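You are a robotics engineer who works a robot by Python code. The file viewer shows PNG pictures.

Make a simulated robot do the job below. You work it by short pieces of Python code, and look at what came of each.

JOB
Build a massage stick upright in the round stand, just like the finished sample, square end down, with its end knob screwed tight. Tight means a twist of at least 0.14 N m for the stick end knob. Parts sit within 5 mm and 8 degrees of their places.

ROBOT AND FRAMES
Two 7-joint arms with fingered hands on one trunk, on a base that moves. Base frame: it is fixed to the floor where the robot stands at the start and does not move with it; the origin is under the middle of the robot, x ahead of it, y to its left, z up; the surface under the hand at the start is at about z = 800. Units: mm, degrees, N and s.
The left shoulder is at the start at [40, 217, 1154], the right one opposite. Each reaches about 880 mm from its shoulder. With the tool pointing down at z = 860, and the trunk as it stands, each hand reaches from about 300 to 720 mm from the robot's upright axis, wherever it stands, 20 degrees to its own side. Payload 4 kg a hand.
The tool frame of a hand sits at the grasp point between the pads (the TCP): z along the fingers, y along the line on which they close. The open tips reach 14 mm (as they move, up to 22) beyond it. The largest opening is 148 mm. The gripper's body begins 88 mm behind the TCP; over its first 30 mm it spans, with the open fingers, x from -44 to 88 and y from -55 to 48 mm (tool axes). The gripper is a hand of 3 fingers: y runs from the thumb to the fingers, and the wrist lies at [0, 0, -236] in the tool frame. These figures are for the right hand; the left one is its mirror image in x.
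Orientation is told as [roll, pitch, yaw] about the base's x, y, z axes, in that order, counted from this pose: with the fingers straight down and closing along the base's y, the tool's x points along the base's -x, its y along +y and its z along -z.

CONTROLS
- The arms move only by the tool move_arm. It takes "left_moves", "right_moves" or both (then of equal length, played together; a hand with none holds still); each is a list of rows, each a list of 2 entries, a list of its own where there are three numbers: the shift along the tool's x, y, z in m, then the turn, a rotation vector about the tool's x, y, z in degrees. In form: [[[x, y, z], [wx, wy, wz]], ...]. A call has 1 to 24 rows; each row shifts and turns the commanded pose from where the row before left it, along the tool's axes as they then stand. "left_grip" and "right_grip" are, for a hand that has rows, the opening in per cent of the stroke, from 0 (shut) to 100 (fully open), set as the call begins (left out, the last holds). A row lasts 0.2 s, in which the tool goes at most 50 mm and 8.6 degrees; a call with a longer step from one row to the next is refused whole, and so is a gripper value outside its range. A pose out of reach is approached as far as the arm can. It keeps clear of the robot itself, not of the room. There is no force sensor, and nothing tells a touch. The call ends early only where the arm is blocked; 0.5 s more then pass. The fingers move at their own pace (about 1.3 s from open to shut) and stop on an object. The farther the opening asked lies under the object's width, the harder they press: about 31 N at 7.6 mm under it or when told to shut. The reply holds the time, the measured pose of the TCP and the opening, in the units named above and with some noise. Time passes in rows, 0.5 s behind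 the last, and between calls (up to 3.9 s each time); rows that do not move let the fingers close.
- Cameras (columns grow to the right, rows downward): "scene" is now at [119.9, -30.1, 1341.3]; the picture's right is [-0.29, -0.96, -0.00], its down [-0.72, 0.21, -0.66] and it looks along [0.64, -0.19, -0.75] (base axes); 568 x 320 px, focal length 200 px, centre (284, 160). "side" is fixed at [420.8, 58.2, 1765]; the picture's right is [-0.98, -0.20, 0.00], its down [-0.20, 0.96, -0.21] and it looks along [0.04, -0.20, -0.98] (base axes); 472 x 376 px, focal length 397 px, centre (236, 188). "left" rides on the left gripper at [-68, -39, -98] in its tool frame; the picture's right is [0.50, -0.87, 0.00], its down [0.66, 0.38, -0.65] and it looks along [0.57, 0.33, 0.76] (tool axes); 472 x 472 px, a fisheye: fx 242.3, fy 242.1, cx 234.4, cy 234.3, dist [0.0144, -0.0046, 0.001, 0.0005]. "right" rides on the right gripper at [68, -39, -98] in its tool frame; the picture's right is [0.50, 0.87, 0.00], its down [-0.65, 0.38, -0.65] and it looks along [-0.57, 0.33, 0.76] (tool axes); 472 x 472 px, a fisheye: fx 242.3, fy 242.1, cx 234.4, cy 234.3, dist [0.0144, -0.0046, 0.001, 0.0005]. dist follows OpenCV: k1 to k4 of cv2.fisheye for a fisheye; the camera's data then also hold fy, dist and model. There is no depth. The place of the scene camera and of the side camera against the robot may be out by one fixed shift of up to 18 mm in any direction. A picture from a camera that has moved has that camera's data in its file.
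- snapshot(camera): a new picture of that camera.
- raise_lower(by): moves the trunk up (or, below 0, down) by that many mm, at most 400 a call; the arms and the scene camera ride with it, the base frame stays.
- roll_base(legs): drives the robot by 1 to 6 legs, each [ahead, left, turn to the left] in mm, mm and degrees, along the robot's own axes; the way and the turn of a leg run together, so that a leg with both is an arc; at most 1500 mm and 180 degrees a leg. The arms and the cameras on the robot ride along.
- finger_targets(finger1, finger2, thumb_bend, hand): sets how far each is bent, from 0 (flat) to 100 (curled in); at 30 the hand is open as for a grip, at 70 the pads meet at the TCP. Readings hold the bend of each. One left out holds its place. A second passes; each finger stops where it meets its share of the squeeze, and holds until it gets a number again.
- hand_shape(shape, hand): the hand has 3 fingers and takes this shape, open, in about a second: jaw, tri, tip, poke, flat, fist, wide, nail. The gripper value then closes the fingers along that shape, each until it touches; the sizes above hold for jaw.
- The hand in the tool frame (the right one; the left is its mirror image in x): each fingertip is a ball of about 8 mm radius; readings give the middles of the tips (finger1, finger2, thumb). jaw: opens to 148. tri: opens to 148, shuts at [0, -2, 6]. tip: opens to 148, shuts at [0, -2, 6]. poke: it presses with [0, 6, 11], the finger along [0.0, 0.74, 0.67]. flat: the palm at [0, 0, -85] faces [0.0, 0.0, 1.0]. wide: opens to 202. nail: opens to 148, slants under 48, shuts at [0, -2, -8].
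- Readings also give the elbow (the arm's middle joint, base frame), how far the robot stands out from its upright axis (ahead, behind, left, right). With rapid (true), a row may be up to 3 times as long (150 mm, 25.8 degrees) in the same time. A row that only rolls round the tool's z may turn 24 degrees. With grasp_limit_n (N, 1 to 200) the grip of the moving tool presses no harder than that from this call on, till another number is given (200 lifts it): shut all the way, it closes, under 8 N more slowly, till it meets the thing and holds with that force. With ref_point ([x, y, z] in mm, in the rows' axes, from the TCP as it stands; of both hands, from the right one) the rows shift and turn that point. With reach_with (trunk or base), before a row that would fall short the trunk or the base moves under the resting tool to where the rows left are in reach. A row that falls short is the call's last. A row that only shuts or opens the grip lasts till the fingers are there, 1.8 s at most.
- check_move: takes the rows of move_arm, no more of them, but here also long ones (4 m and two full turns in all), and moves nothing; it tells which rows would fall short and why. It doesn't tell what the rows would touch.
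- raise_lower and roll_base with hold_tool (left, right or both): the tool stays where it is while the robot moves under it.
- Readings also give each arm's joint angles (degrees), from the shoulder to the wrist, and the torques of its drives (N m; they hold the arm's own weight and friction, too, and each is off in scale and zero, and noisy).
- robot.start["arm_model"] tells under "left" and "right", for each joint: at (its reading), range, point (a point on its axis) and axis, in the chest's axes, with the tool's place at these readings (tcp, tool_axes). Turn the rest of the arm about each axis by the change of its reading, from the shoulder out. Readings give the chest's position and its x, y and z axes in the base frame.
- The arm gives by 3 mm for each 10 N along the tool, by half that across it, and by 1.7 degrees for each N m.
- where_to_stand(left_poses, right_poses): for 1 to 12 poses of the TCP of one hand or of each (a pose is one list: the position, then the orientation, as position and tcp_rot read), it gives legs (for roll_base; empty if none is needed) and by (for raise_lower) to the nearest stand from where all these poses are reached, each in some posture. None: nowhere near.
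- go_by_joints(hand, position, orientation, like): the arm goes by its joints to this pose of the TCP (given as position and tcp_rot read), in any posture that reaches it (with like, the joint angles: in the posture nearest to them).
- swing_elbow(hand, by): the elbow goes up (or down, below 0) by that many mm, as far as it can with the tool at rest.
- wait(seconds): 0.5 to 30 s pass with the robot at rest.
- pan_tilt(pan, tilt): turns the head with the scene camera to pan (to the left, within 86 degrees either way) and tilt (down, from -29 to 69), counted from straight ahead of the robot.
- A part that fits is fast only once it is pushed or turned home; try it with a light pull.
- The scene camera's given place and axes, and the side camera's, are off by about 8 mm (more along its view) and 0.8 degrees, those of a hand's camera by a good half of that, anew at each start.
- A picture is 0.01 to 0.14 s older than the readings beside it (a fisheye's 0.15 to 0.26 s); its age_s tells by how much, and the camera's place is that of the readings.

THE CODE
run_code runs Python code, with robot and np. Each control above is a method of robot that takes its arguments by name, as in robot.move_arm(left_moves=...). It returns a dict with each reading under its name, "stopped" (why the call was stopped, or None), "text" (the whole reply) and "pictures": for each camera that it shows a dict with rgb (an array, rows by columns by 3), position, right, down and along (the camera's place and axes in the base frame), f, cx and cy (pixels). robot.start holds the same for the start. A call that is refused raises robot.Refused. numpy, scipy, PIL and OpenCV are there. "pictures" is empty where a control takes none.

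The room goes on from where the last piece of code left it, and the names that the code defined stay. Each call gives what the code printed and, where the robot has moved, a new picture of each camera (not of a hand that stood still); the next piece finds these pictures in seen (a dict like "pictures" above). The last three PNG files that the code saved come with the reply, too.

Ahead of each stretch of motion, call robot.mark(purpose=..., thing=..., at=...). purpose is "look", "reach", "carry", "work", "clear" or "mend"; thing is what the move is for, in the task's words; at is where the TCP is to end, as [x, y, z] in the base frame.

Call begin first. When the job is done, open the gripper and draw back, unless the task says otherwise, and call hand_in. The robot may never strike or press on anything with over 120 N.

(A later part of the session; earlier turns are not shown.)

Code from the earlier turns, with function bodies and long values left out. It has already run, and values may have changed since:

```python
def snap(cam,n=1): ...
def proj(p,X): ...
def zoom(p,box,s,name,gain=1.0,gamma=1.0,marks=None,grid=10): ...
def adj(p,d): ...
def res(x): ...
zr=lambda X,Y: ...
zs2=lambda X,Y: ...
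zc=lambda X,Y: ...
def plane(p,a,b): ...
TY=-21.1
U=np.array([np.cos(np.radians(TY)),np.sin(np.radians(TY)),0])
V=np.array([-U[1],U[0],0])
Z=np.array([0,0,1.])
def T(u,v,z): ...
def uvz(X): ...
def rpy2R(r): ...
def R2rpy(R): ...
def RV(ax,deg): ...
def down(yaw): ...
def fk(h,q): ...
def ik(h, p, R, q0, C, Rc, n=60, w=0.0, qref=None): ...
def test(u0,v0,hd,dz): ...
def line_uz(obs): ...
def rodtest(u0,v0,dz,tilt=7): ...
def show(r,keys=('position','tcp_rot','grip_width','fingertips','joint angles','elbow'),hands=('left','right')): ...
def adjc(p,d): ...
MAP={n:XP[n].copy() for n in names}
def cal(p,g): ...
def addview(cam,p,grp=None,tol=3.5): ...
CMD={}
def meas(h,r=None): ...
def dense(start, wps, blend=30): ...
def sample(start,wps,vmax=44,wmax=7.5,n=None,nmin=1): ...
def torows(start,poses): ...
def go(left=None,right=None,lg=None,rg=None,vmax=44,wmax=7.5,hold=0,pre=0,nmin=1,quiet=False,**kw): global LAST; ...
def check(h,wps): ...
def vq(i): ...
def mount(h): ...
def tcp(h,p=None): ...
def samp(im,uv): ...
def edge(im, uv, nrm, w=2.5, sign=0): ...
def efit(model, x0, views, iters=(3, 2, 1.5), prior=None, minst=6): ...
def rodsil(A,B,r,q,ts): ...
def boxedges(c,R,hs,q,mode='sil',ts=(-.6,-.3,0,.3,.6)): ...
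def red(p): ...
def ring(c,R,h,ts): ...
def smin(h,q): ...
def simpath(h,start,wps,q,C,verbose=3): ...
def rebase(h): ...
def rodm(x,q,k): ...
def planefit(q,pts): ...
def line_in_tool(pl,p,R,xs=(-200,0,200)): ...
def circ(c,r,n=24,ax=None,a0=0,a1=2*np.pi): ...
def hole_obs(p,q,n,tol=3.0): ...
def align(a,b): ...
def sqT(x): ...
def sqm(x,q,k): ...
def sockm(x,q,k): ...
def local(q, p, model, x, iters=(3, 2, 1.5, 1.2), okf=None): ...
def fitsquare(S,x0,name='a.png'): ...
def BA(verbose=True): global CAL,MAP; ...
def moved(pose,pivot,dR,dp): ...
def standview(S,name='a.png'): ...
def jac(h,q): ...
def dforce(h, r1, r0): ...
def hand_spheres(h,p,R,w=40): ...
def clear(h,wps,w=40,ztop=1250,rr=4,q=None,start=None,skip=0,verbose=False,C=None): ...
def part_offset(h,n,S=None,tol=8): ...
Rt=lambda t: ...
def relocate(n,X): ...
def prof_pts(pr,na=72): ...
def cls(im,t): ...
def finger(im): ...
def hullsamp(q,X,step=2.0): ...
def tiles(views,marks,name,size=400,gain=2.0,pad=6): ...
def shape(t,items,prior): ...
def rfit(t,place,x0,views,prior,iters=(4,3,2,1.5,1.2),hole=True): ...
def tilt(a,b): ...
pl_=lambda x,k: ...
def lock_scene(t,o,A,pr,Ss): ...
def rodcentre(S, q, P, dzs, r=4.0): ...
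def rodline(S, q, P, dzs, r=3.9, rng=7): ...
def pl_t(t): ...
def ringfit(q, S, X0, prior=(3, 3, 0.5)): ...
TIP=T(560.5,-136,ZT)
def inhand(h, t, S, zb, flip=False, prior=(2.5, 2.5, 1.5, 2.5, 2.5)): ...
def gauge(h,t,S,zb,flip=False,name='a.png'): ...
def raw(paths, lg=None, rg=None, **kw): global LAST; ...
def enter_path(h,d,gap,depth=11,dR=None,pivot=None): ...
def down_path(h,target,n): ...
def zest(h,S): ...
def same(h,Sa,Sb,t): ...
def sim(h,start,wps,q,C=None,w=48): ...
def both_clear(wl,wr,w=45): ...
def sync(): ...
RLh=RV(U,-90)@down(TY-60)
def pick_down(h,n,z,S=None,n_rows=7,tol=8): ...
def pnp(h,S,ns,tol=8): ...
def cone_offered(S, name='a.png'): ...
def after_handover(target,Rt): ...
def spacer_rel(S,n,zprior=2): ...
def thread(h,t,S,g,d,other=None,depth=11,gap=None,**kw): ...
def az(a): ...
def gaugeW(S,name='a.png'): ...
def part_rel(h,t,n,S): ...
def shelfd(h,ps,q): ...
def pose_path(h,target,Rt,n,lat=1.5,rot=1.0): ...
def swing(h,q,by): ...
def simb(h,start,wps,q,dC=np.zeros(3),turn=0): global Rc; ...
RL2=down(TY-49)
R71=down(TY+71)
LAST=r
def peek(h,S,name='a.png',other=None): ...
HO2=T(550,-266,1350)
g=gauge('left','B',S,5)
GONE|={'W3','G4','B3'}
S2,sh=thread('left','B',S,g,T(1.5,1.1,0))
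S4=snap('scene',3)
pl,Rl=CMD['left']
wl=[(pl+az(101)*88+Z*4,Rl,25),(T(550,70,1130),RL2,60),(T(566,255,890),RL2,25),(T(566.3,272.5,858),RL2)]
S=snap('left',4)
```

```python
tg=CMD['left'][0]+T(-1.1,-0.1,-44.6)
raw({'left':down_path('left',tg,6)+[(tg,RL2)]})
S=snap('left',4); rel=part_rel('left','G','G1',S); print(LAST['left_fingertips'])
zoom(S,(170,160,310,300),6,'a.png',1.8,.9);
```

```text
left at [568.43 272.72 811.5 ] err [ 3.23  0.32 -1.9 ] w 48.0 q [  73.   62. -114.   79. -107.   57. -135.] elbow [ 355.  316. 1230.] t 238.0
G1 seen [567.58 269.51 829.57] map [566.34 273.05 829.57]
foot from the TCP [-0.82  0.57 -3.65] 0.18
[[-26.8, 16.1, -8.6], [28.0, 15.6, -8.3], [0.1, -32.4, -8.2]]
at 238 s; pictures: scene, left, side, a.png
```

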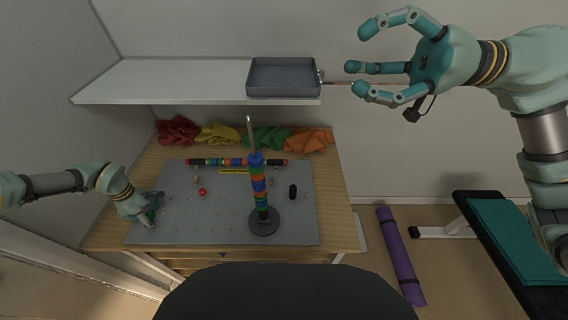

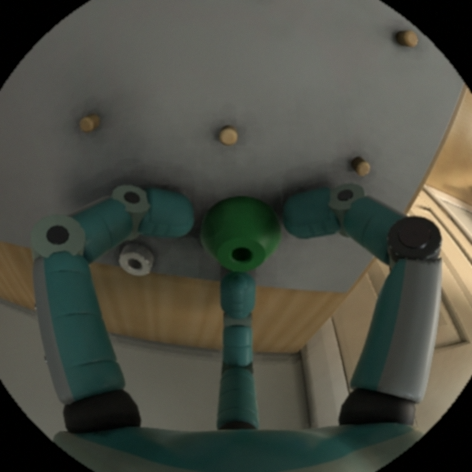

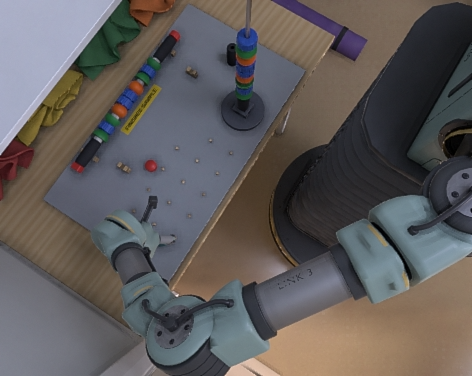

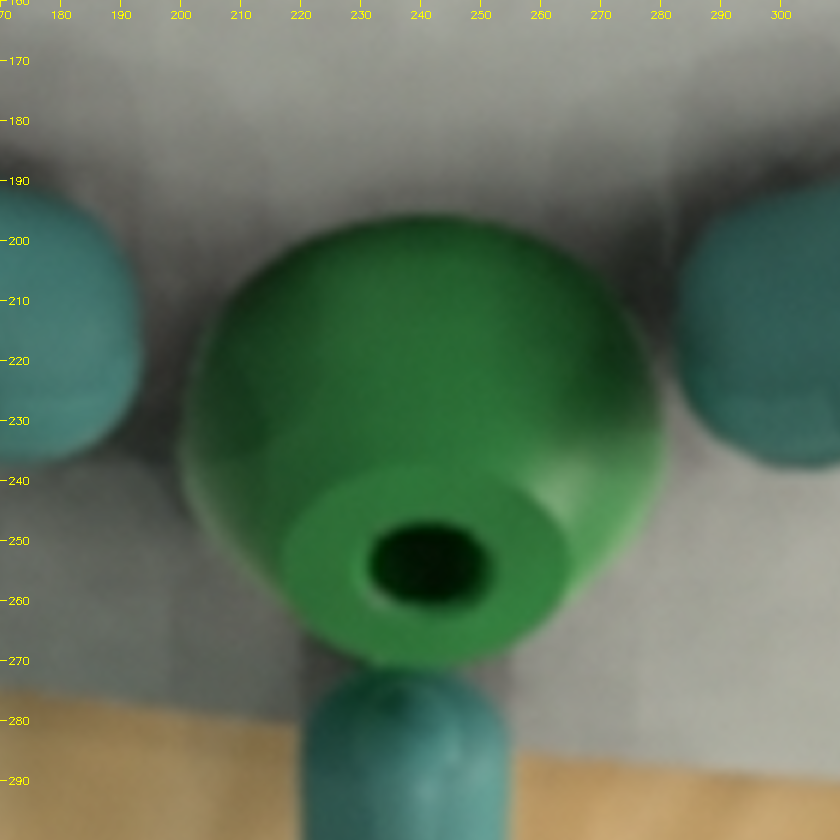

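```python
p,R=CMD['left']; tg=p+T(-0.6,0,-3.9)
raw({'left':[(tg,R)]*6},lg=0,grasp_limit_n=6)
S=snap('left',4); x,pr_,mk=inhand('left','G',S,-0.5); print(LAST['left_fingertips'])
zoom(S,(170,160,310,300),6,'a.png',1.8,.9,marks=mk);
```

```text
left at [567.14 271.36 807.3 ] err [ 2.54 -1.04 -2.2 ] w 35.4 q [  72.   62. -114.   78. -106.   57. -135.] elbow [ 351.  316. 1230.] t 239.3
part [567.21 272.51 811.3   -0.5   -1.62] res 0.18 in tool [-0.09 -0.07 -2.9 ]
[[-21.0, 11.9, -10.0], [22.1, 12.0, -8.9], [-0.1, -26.2, -9.6]]
at 239 s; pictures: scene, left, side, a.png
```

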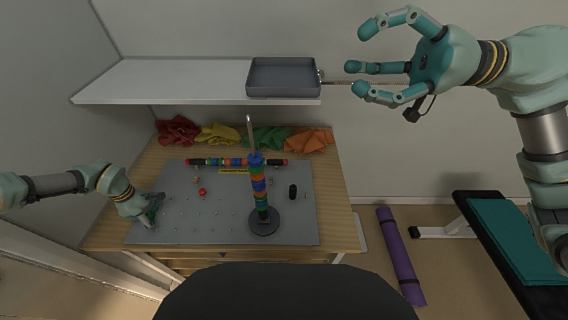

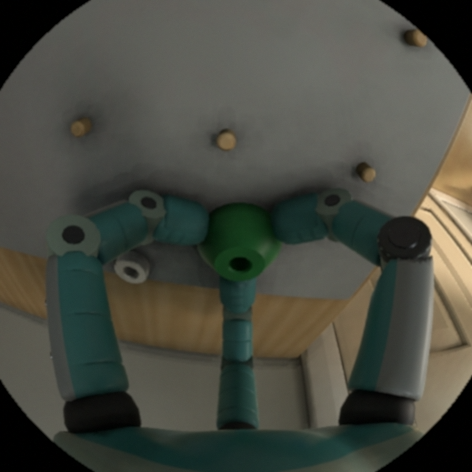

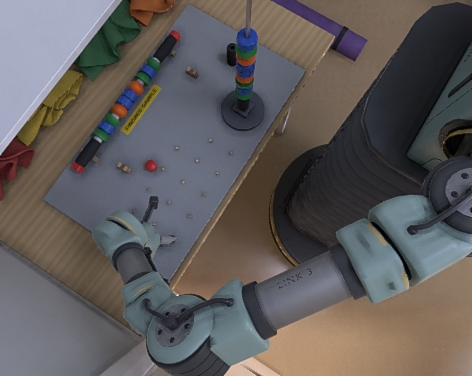

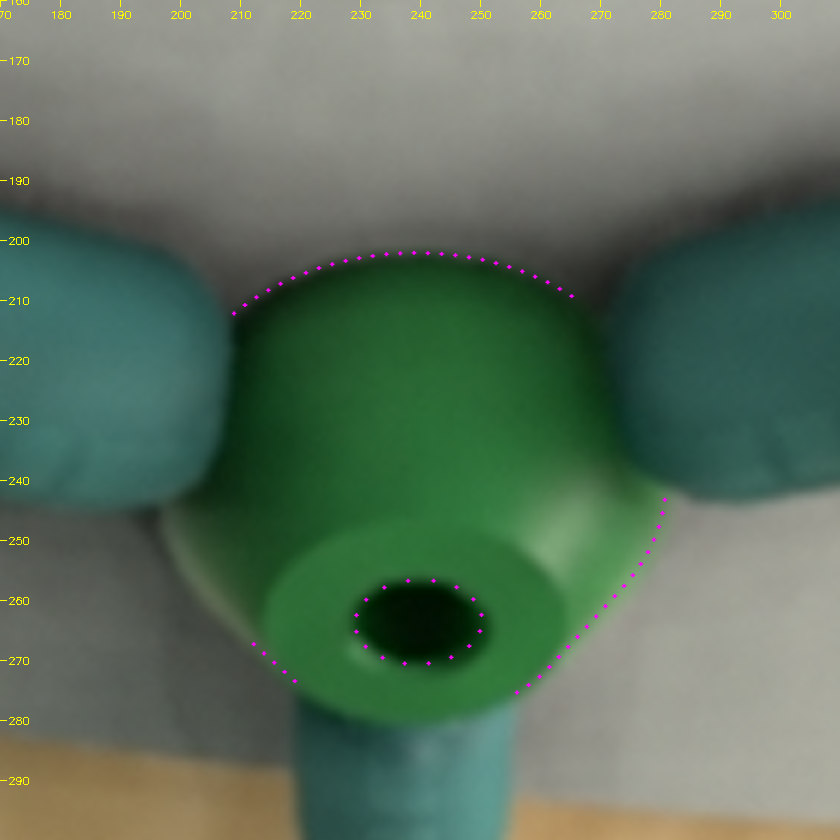

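```python
p,R=CMD['left']
wl=[(p+Z*45,R,20),(T(585,70,1110),RV(U,-15)@down(TY-52),70),(T(565,-60,1345),RV(U,-58)@down(TY-57),60),(HO2,RLh)]
print(sim('left',CMD['left'],wl,np.array(LAST['left_joint angles']))); clear('left',wl,36); both_clear(wl,[CMD['right']],w=56)
print(uvz(CMD['right'][0]))
```

```text
(array([  84.91,   41.23,  -73.77,  119.  ,  -48.5 ,   20.94, -107.75]), {'err': 0.02, 'smin': 0.22, 'lim': 25.0, 'ev': 332.0, 'handle': 234.46, 'rod': 36.14, 'chest': 284.33}, array([ 462.,  227., 1285.]))
left {'rod': 41, 'shelf': 146, 'wall': 61, 'handle': 170} ik err 0.0 q end [  85.   41.  -74.  119.  -48.   21. -108.]
hand to hand 36 rows 22
[ 550. -316. 1350.]
at 239 s; pictures: none, as the robot has not moved
```

```python
robot.mark(purpose='carry',thing='green cone roller, to be turned over between the hands',at=[float(x) for x in HO2])
go(left=wl,hold=3)
S={c:snap(c,4) for c in ('right','scene','left')}
c,Rr_=cone_offered(S); print(LAST['right_fingertips'],LAST['left_fingertips'])
```

```text
left rows 24 at [ 547.86 -267.29 1348.4 ] err [-2.14 -1.29 -1.6 ] [ 0.15 -0.2  -0.24] w 34.5 q [  86.   42.  -75.  120.  -47.   20. -109.] elbow [ 459.  225. 1288.] chest z 1300.7 t 245.0
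by the readings [ 3.08  0.22 53.79] by the picture [ 0.08  3.09 51.96]
[[31.1, 17.8, 6.1], [-31.5, 18.1, 6.4], [-0.2, -36.1, 5.1]] [[-21.2, 11.8, -8.4], [22.0, 13.0, -8.7], [-0.1, -26.2, -9.6]]
at 245 s; pictures: scene, left, side, a.png, b.png
```

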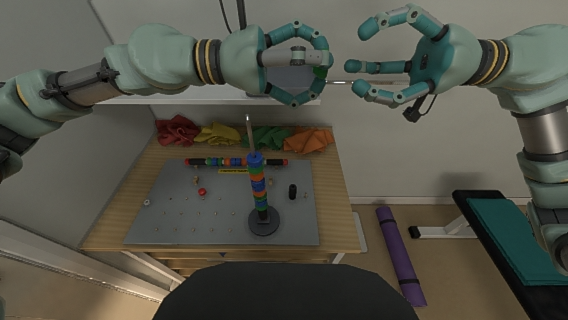

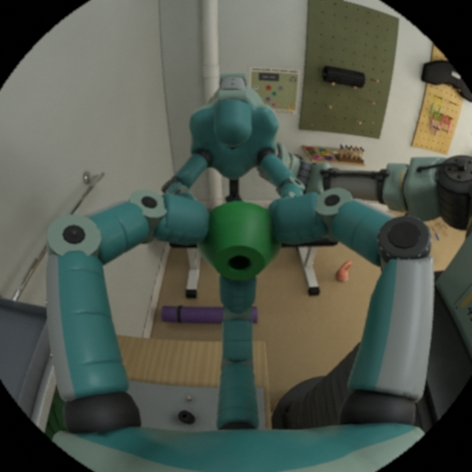

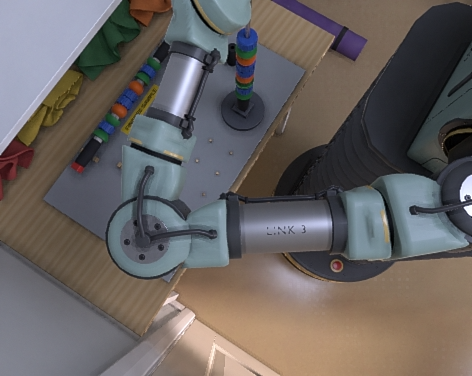

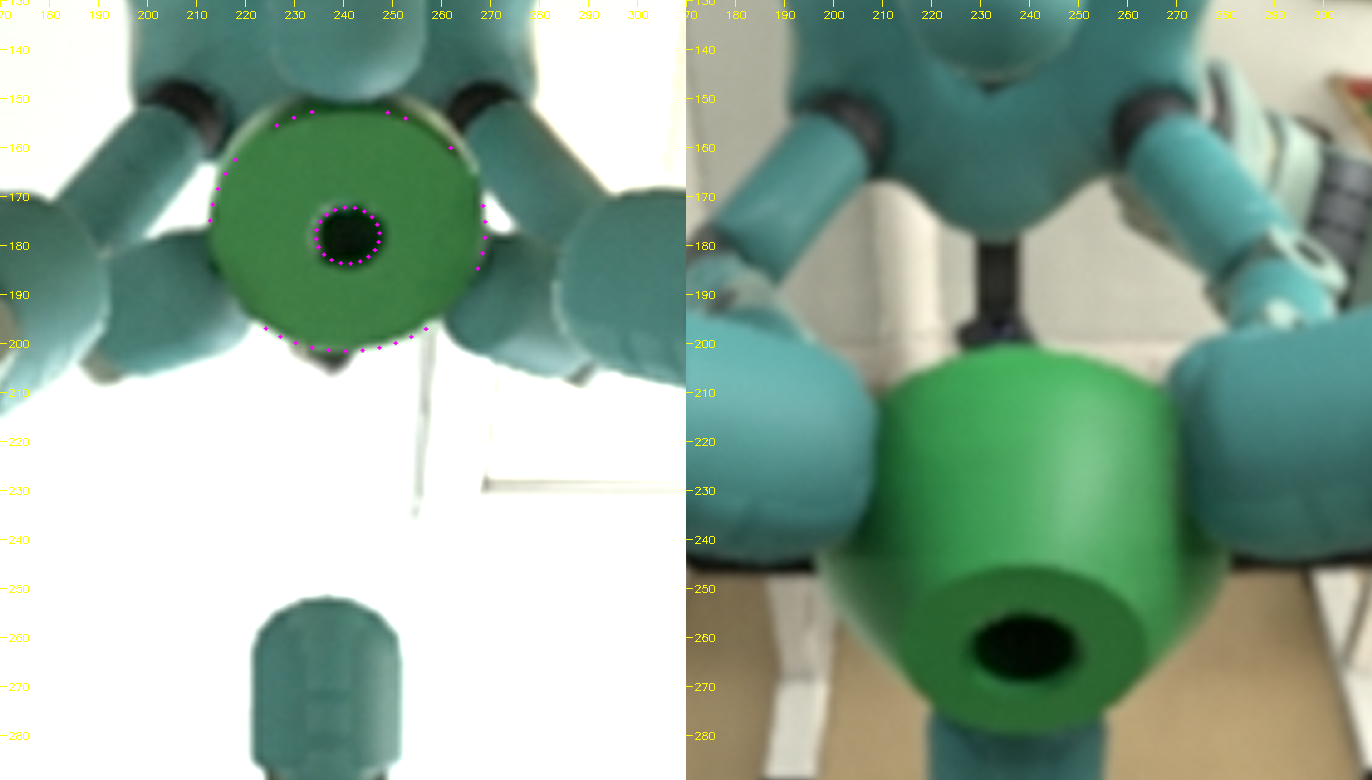

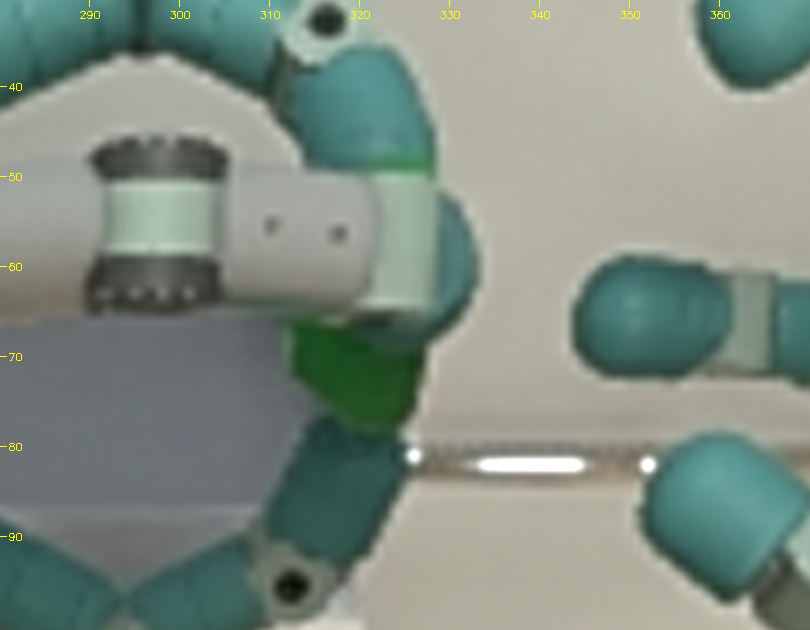

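```python
p,R=CMD['right']; d=R@np.array([1.0,1.0,49.5]); tg=p+d
robot.mark(purpose='reach',thing='green cone roller in the left hand',at=[float(x) for x in tg])
dl=R@np.array([1.0,1.0,0]); s=[.12,.4,.7,.9,1,1]
raw({'right':[(p+dl*min(1,2*a)+R[:,2]*49.5*a,R) for a in s]})
S={c_:snap(c_,4) for c_ in ('right','scene','left')}
c,Rr_=cone_offered(S)
```

```text
right at [ 549.73 -268.82 1349.1 ] err [ 1.1  -2.32 -0.53] w 56.5 q [ 54.  41. -25. 119. -75.  62.  76.] elbow [ 414. -659. 1157.] t 247.2
by the readings [ 1.25 -2.59  5.97] by the picture [-1.15  1.84  3.39]
at 247 s; pictures: scene, right, side, a.png, b.png
```

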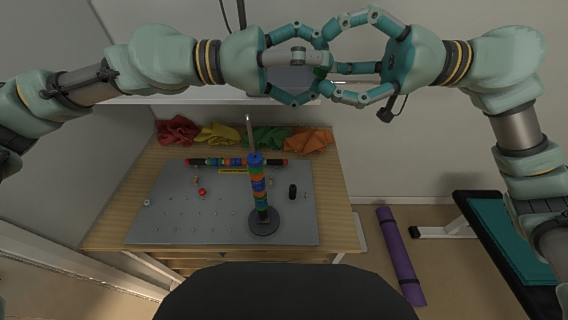

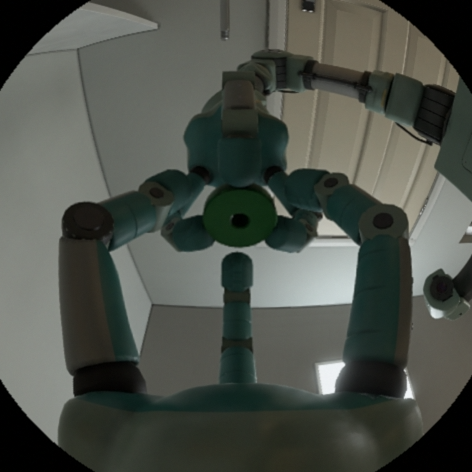

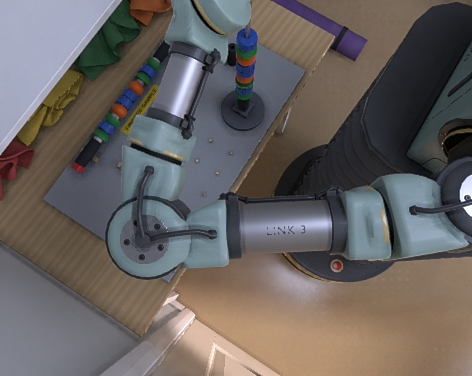

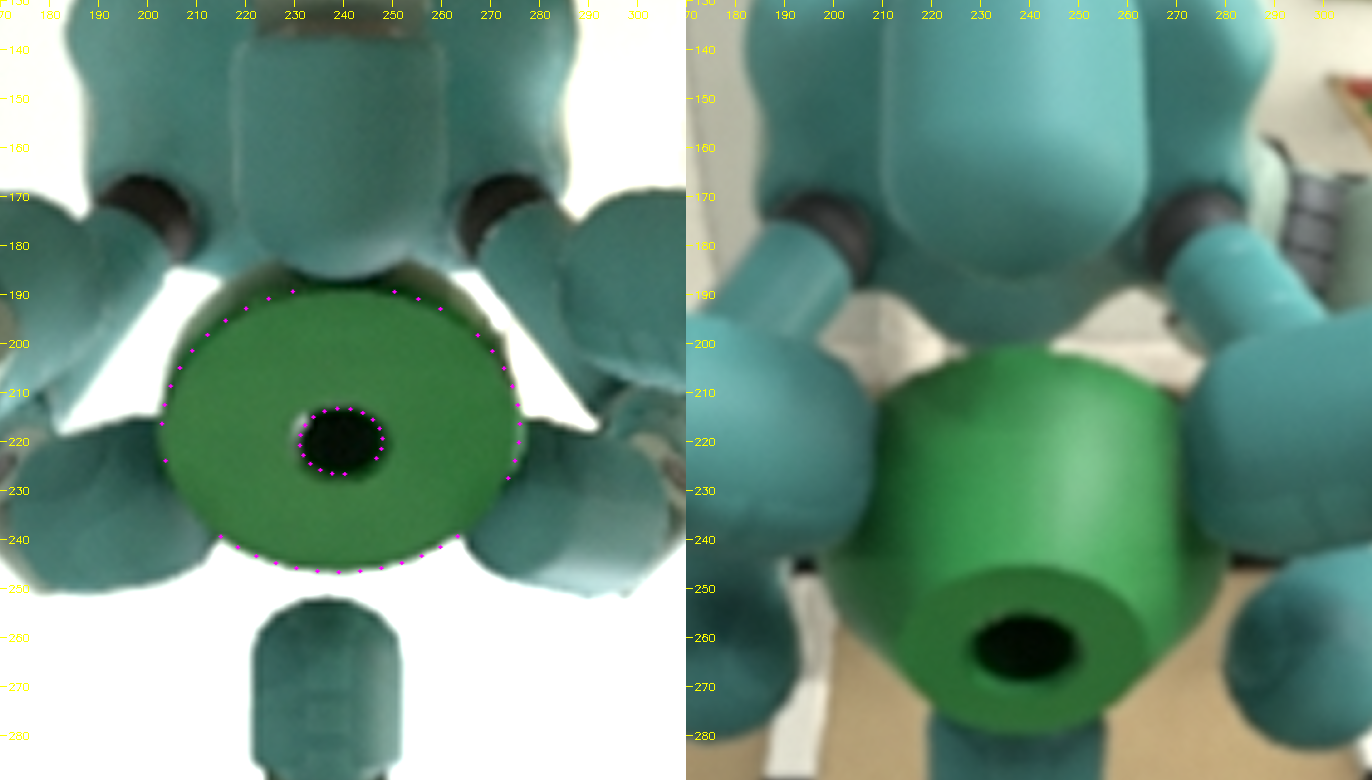

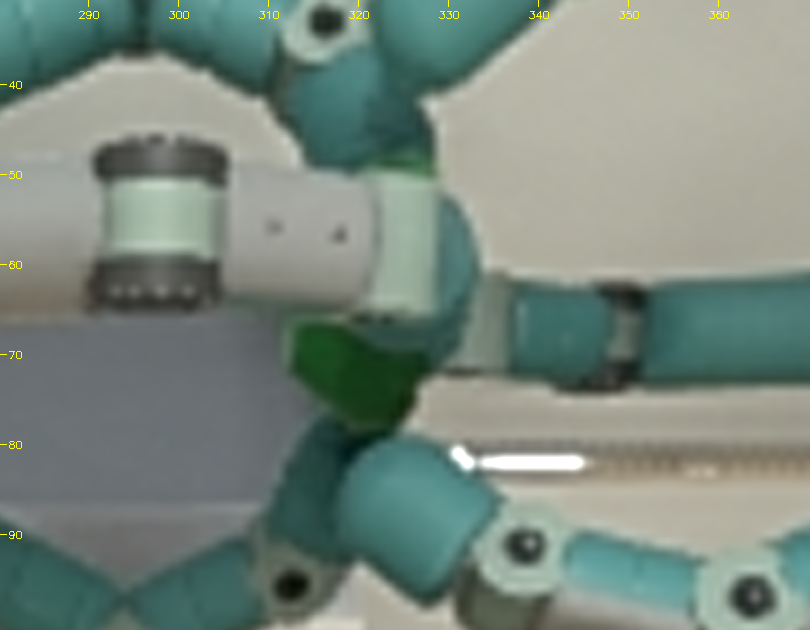

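```python
p,R=CMD['right']; tg=p+R@np.array([-0.2,-0.2,2.1])
raw({'right':[(tg,R)]*6},rg=0,grasp_limit_n=7)
S={c_:snap(c_,4) for c_ in ('right','scene','left')}
c,Rr_=cone_offered(S); print(LAST['right_fingertips'],LAST['left_grip_width'])
```

```text
right at [ 549.95 -267.99 1349.3 ] err [ 1.04 -3.59 -0.41] w 35.4 q [ 54.  41. -26. 119. -75.  62.  76.] elbow [ 417. -656. 1156.] t 249.0
by the readings [ 1.45 -2.45  4.22] by the picture [-0.16  1.85  1.02]
[[22.9, 12.4, 6.2], [-20.7, 12.5, 4.5], [-0.1, -23.5, 5.9]] 34.5
at 249 s; pictures: scene, right, side, a.png, b.png
```

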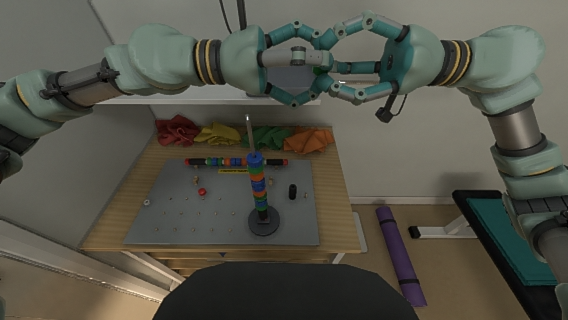

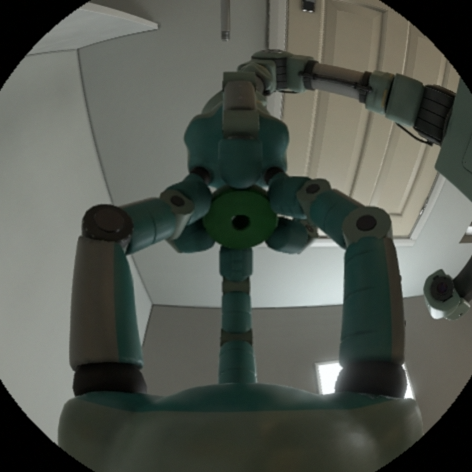

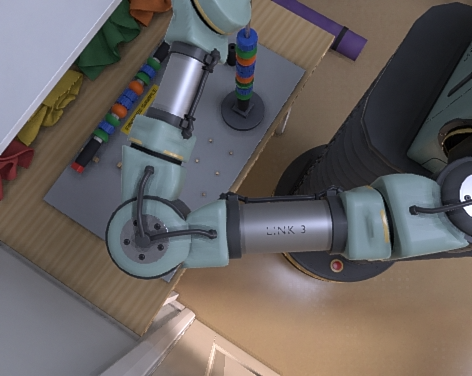

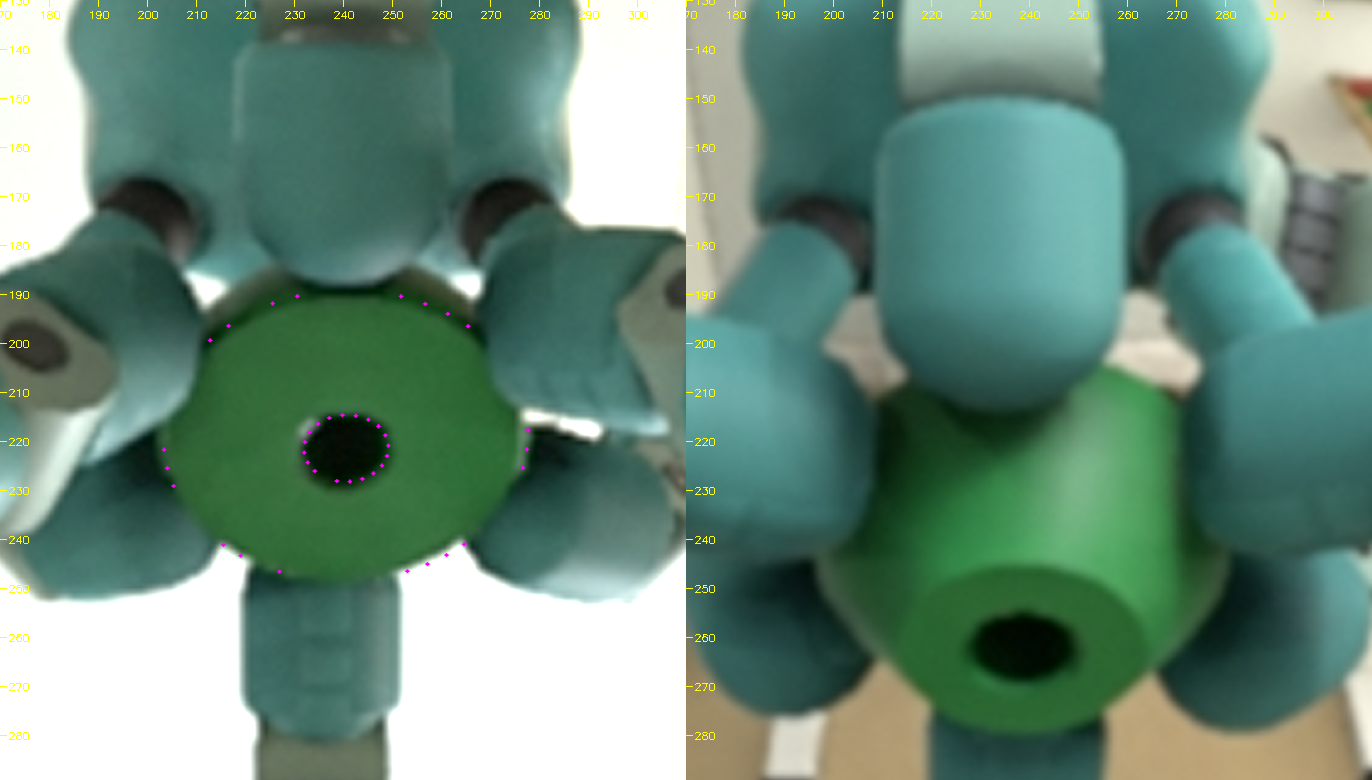

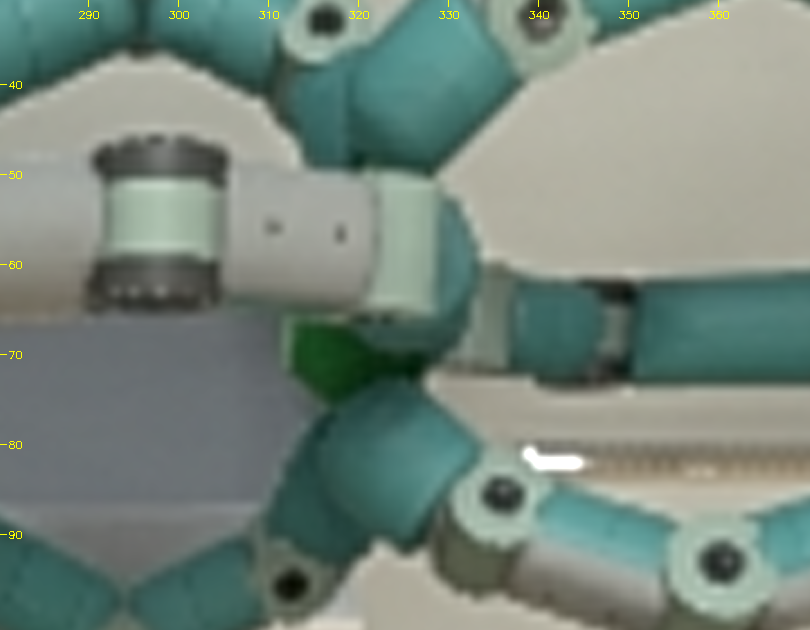

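```python
robot.mark(purpose='clear',thing='green cone roller, now in the right hand',at=[float(x) for x in CMD['left'][0]+V*50])
raw({'left':[CMD['left']]*2},lg=32.5)
S={c_:snap(c_,4) for c_ in ('right','scene','left')}
c,Rr_=cone_offered(S)
p_,R_=CMD['left']; pr_,Rr=CMD['right']; RW4=down(TY+0)
wl=[(p_+V*60,R_,15),(T(570,-60,1345),RV(U,-58)@down(TY-50),60),(T(600,110,1110),RV(U,-12)@down(TY-20),70),(T(621,298,885),RW4,20),(T(622,305,858),RW4)]
wr=[(pr_-V*12,Rr,5),(T(556,-215,1345),RV(U,38)@down(TY+66),30),(TIP+Z*(19.5+38)+T(0,1.5,0),R71)]
print(sim('left',CMD['left'],wl,np.array(LAST['left_joint angles']))); print(sim('right',CMD['right'],wr,np.array(LAST['right_joint angles']))); clear('left',wl,48); clear('right',wr,36)
n=max(sample(CMD['left'],wl,42),sample(CMD['right'],wr,42)); a=sample(CMD['left'],wl,42,n=n); b=sample(CMD['right'],wr,42,n=n); m=[]
for (p,R),(p2,R2) in zip(a,b):
    X,r=hand_spheres('left',p,R,48); X2,r2=hand_spheres('right',p2,R2,36); m.append(round((np.linalg.norm(X[:,None]-X2[None],axis=2)-r[:,None]-r2[None]).min()))
print(m)
```

```text
left at [ 547.73 -267.24 1348.2 ] err [-2.27 -1.24 -1.8 ] w 48.7 q [  86.   42.  -75.  120.  -47.   20. -108.] elbow [ 459.  225. 1288.] t 250.2
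by the readings [ 1.57 -2.03  4.52] by the picture [-0.91  2.31  2.51]
(array([  76.41,   57.  , -110.87,   63.2 , -100.35,   68.  , -103.4 ]), {'err': 0.02, 'smin': 0.24, 'lim': 24.75, 'ev': 321.27, 'handle': 246.15, 'rod': 34.01, 'chest': 295.63}, array([ 383.,  297., 1237.]))
(array([ 120.45,    0.12,  -87.78,   76.31, -102.88,  122.33,   55.87]), {'err': 0.01, 'smin': 0.3, 'lim': 23.12, 'ev': -397.11, 'handle': 940.42, 'rod': 47.79, 'chest': 360.76}, array([ 483., -397., 1488.]))
left {'rod': 35, 'shelf': 88, 'wall': 72, 'handle': 182} ik err 0.0 q end [  76.   57. -111.   63. -100.   68. -103.]
right {'rod': 46, 'shelf': 209, 'wall': 521, 'handle': 876} ik err 0.0 q end [ 120.    0.  -88.   76. -103.  122.   56.]
[15, 41, 63, 83, 104, 125, 146, 166, 186, 202, 210, 222, 239, 262, 287, 298, 312, 326, 342, 359, 377, 389, 394]
at 250 s; pictures: scene, left, side, a.png, b.png
```

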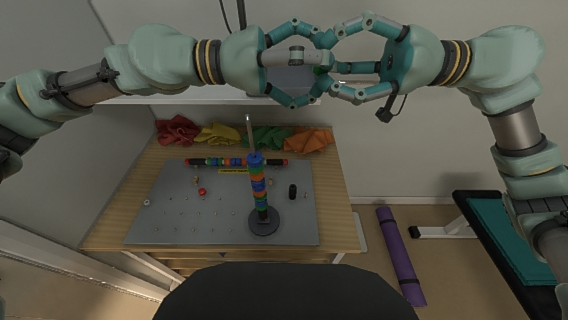

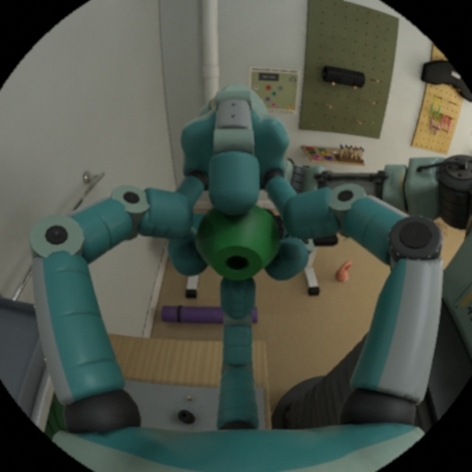

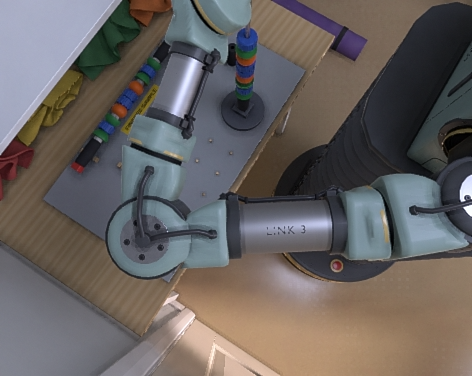

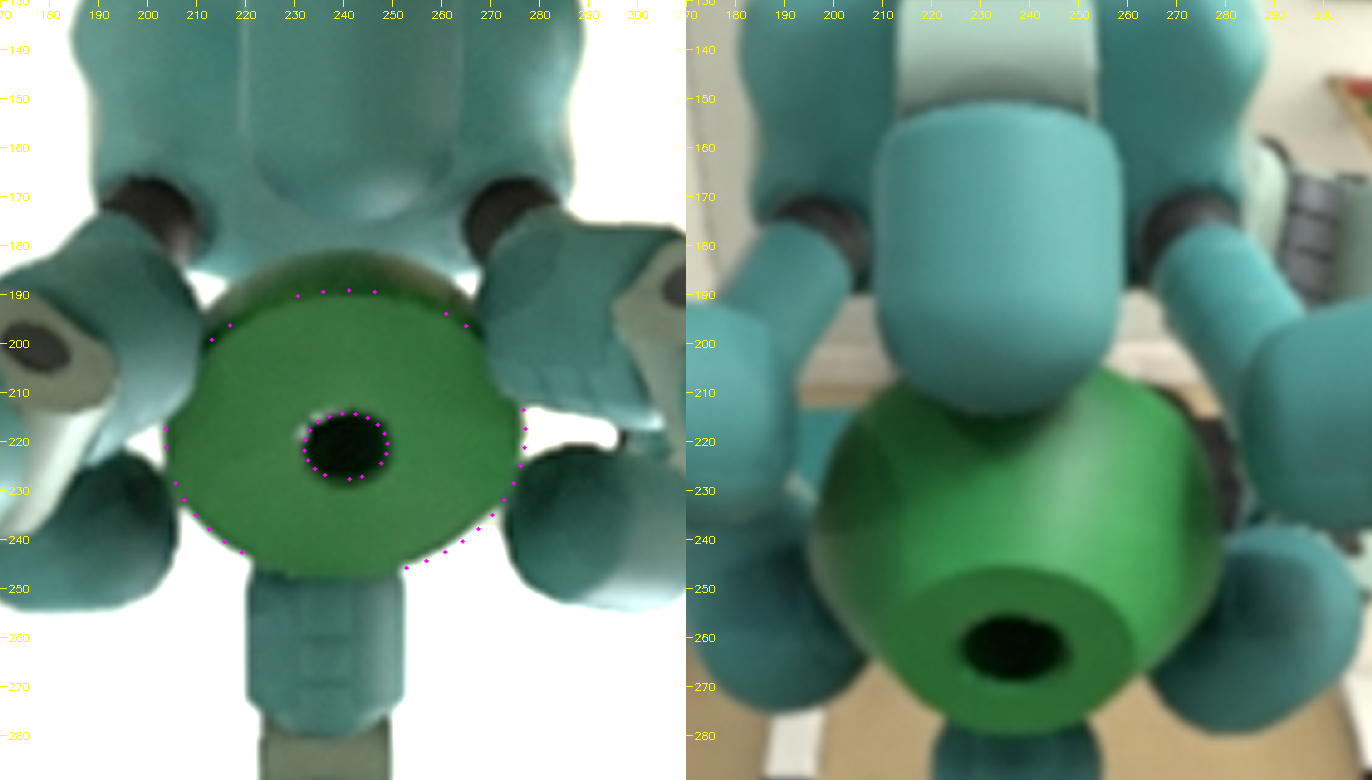

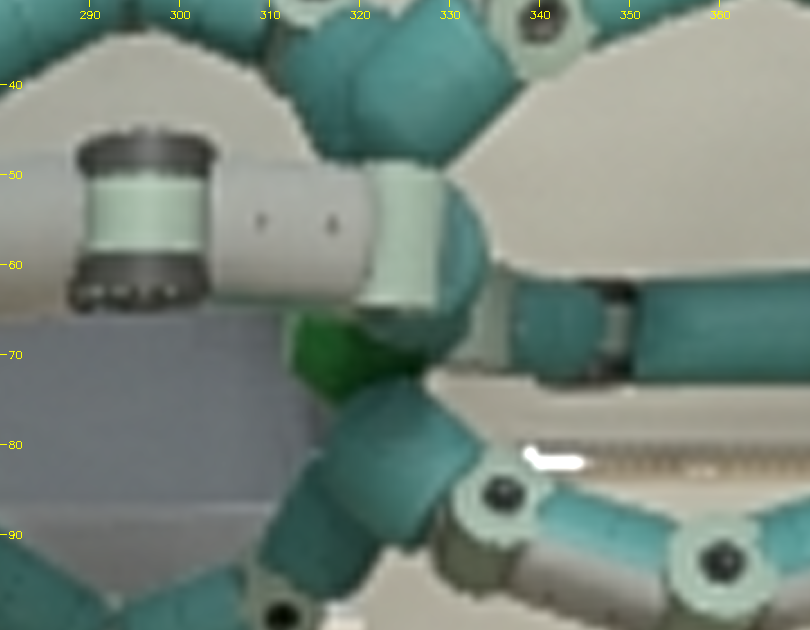

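```python
robot.mark(purpose='carry',thing='green cone roller, narrow end down',at=[float(x) for x in wr[-1][0]])
go(left=wl,right=wr,hold=1,vmax=44)
raw({'left':[CMD['left']],'right':[CMD['right']]})
S={c:snap(c,4) for c in ('right','scene','left')}
g=gauge('right','G',S,20,flip=True); GONE.add('G1')
rel=spacer_rel(S['left'],'W4')
zoom(S['left'],(150,90,330,270),5,'b.png',1.5,.9,marks=proj(cal(S['left'],'left'),[MAP['W4']]));
```

```text
left rows 23 at [624.97 303.43 858.1 ] err [ 2.97 -1.57  0.1 ] [-0.  -0.3 -0.5] w 48.7 q [  76.   58. -110.   65. -102.   68. -102.] elbow [ 379.  302. 1242.] chest z 1303.0 t 256.1
right rows 23 at [ 559.79 -136.   1308.9 ] err [-0.71 -1.5  -0.1 ] [0.57 0.44 0.  ] w 34.6 q [ 120.    1.  -87.   78. -102.  122.   57.] elbow [ 481. -408. 1493.] chest z 1303.0 t 256.1
left at [625.06 303.47 858.1 ] err [ 3.06 -1.53  0.1 ] w 48.7 q [  76.   58. -110.   65. -102.   68. -102.] elbow [ 379.  302. 1242.] t 256.4
right at [ 559.62 -135.84 1308.9 ] err [-0.88 -1.34 -0.1 ] w 34.6 q [ 120.    1.  -87.   78. -102.  122.   57.] elbow [ 481. -408. 1493.] t 256.4
part [ 559.35 -136.35 1290.51    0.28   -2.09] res 0.14 in tool [ 0.39  0.78 18.35]
scene shift [ 0.32 -0.28] 0.08359148799993571
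gap 39.1 hand -0.3 0.007 0.36 [-0.97 -0.23  0.  ] scene 2.1 -0.002 0.43 => move [-0.2   2.11  0.  ]
W4 seen [623.58 304.93 817.51] map [622.4  305.19 817.51]
spacer top from the TCP [ -2.01   0.95 -39.07]
at 256 s; pictures: scene, right, left, side, a.png, b.png
```

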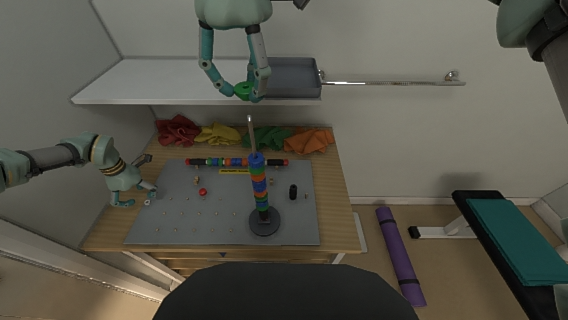

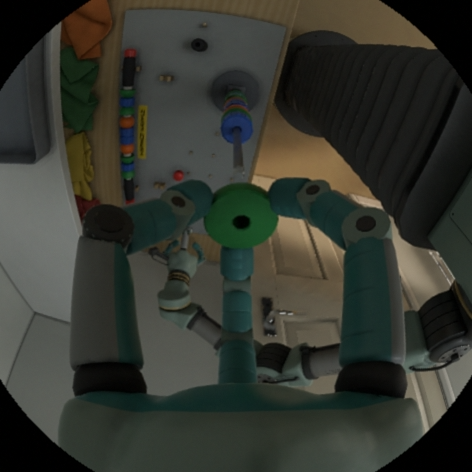

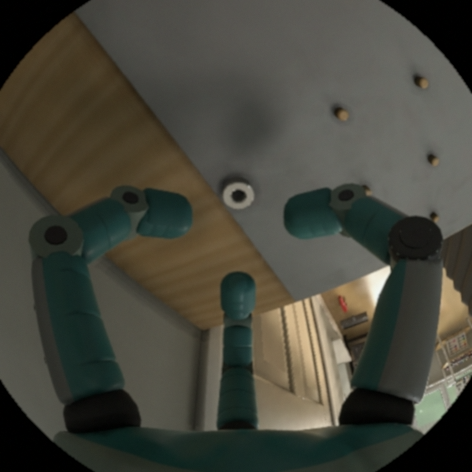

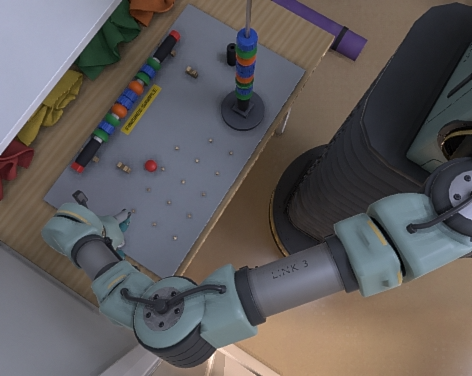

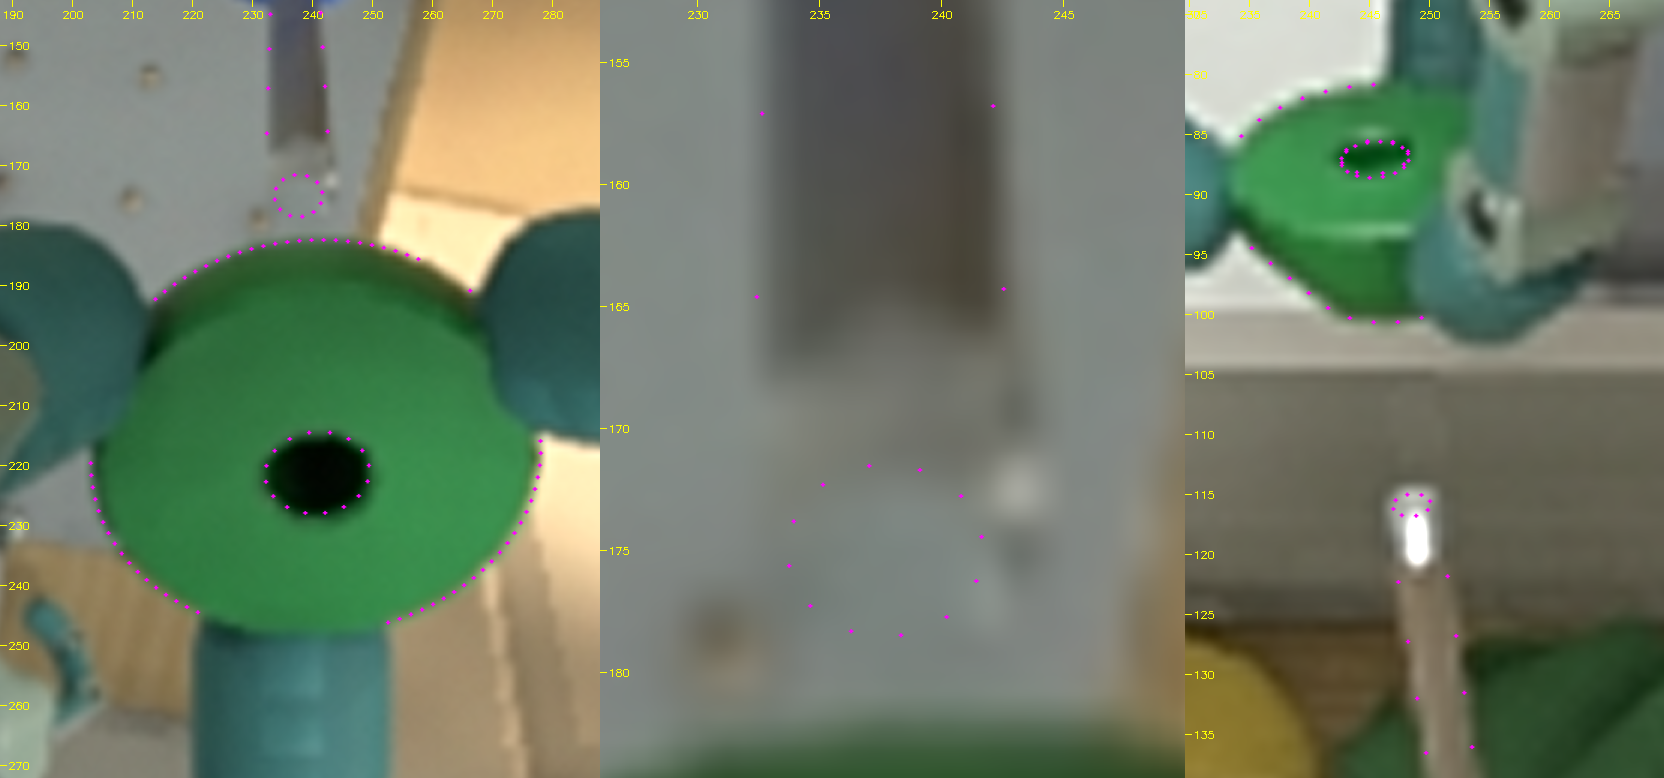

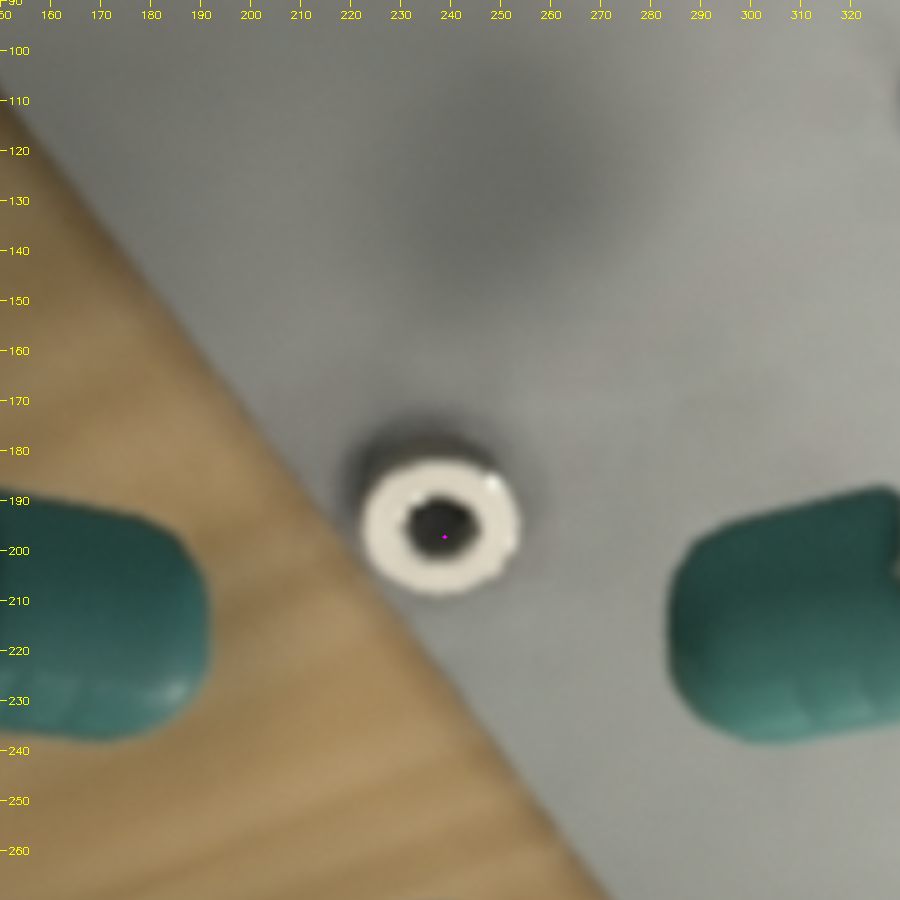

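```python
tg=CMD['left'][0]+T(-2.1,2.5,-49.5)
S2,sh=thread('right','G',S,g,T(-0.3,2.1,0),other=('left',tg),lg=21)
q=cal(S2['left'],'left'); p_,R_=tcp('left',S2['left']); x,mk=ringfit(q,S2['left'],uvz(p_+Z*6),(3,3,3)); print(R_.T@(T(*x)-p_),x-uvz(p_),LAST['left_fingertips'])
inhand('right','G',S2['right'],19,True)
zoom(S2['left'],(170,160,310,300),6,'b.png',1.8,.9,marks=mk);
```

```text
right at [ 560.39 -135.33 1260.5 ] err [ 0.19 -2.93  1.57] w 35.2 q [ 115.    2.  -87.   84. -104.  117.   64.] elbow [ 501. -411. 1459.] t 258.8
left at [621.83 308.22 807.3 ] err [ 1.93  0.72 -1.2 ] w 31.9 q [  69.   54. -108.   57.  -98.   63. -105.] elbow [ 387.  286. 1208.] t 258.8
part shift in picture [ 0. -0.] 3739 3806
[ -1.97  -3.3  -10.13] [ 1.94 -3.29 10.14] [[-20.0, 12.4, -9.1], [20.0, 11.9, -8.7], [0.1, -24.2, -7.4]]
part [ 559.72 -135.95 1241.85    1.39   -2.12] res 0.13 in tool [ 0.61  0.61 17.77]
at 259 s; pictures: scene, right, left, side, a.png, b.png
```

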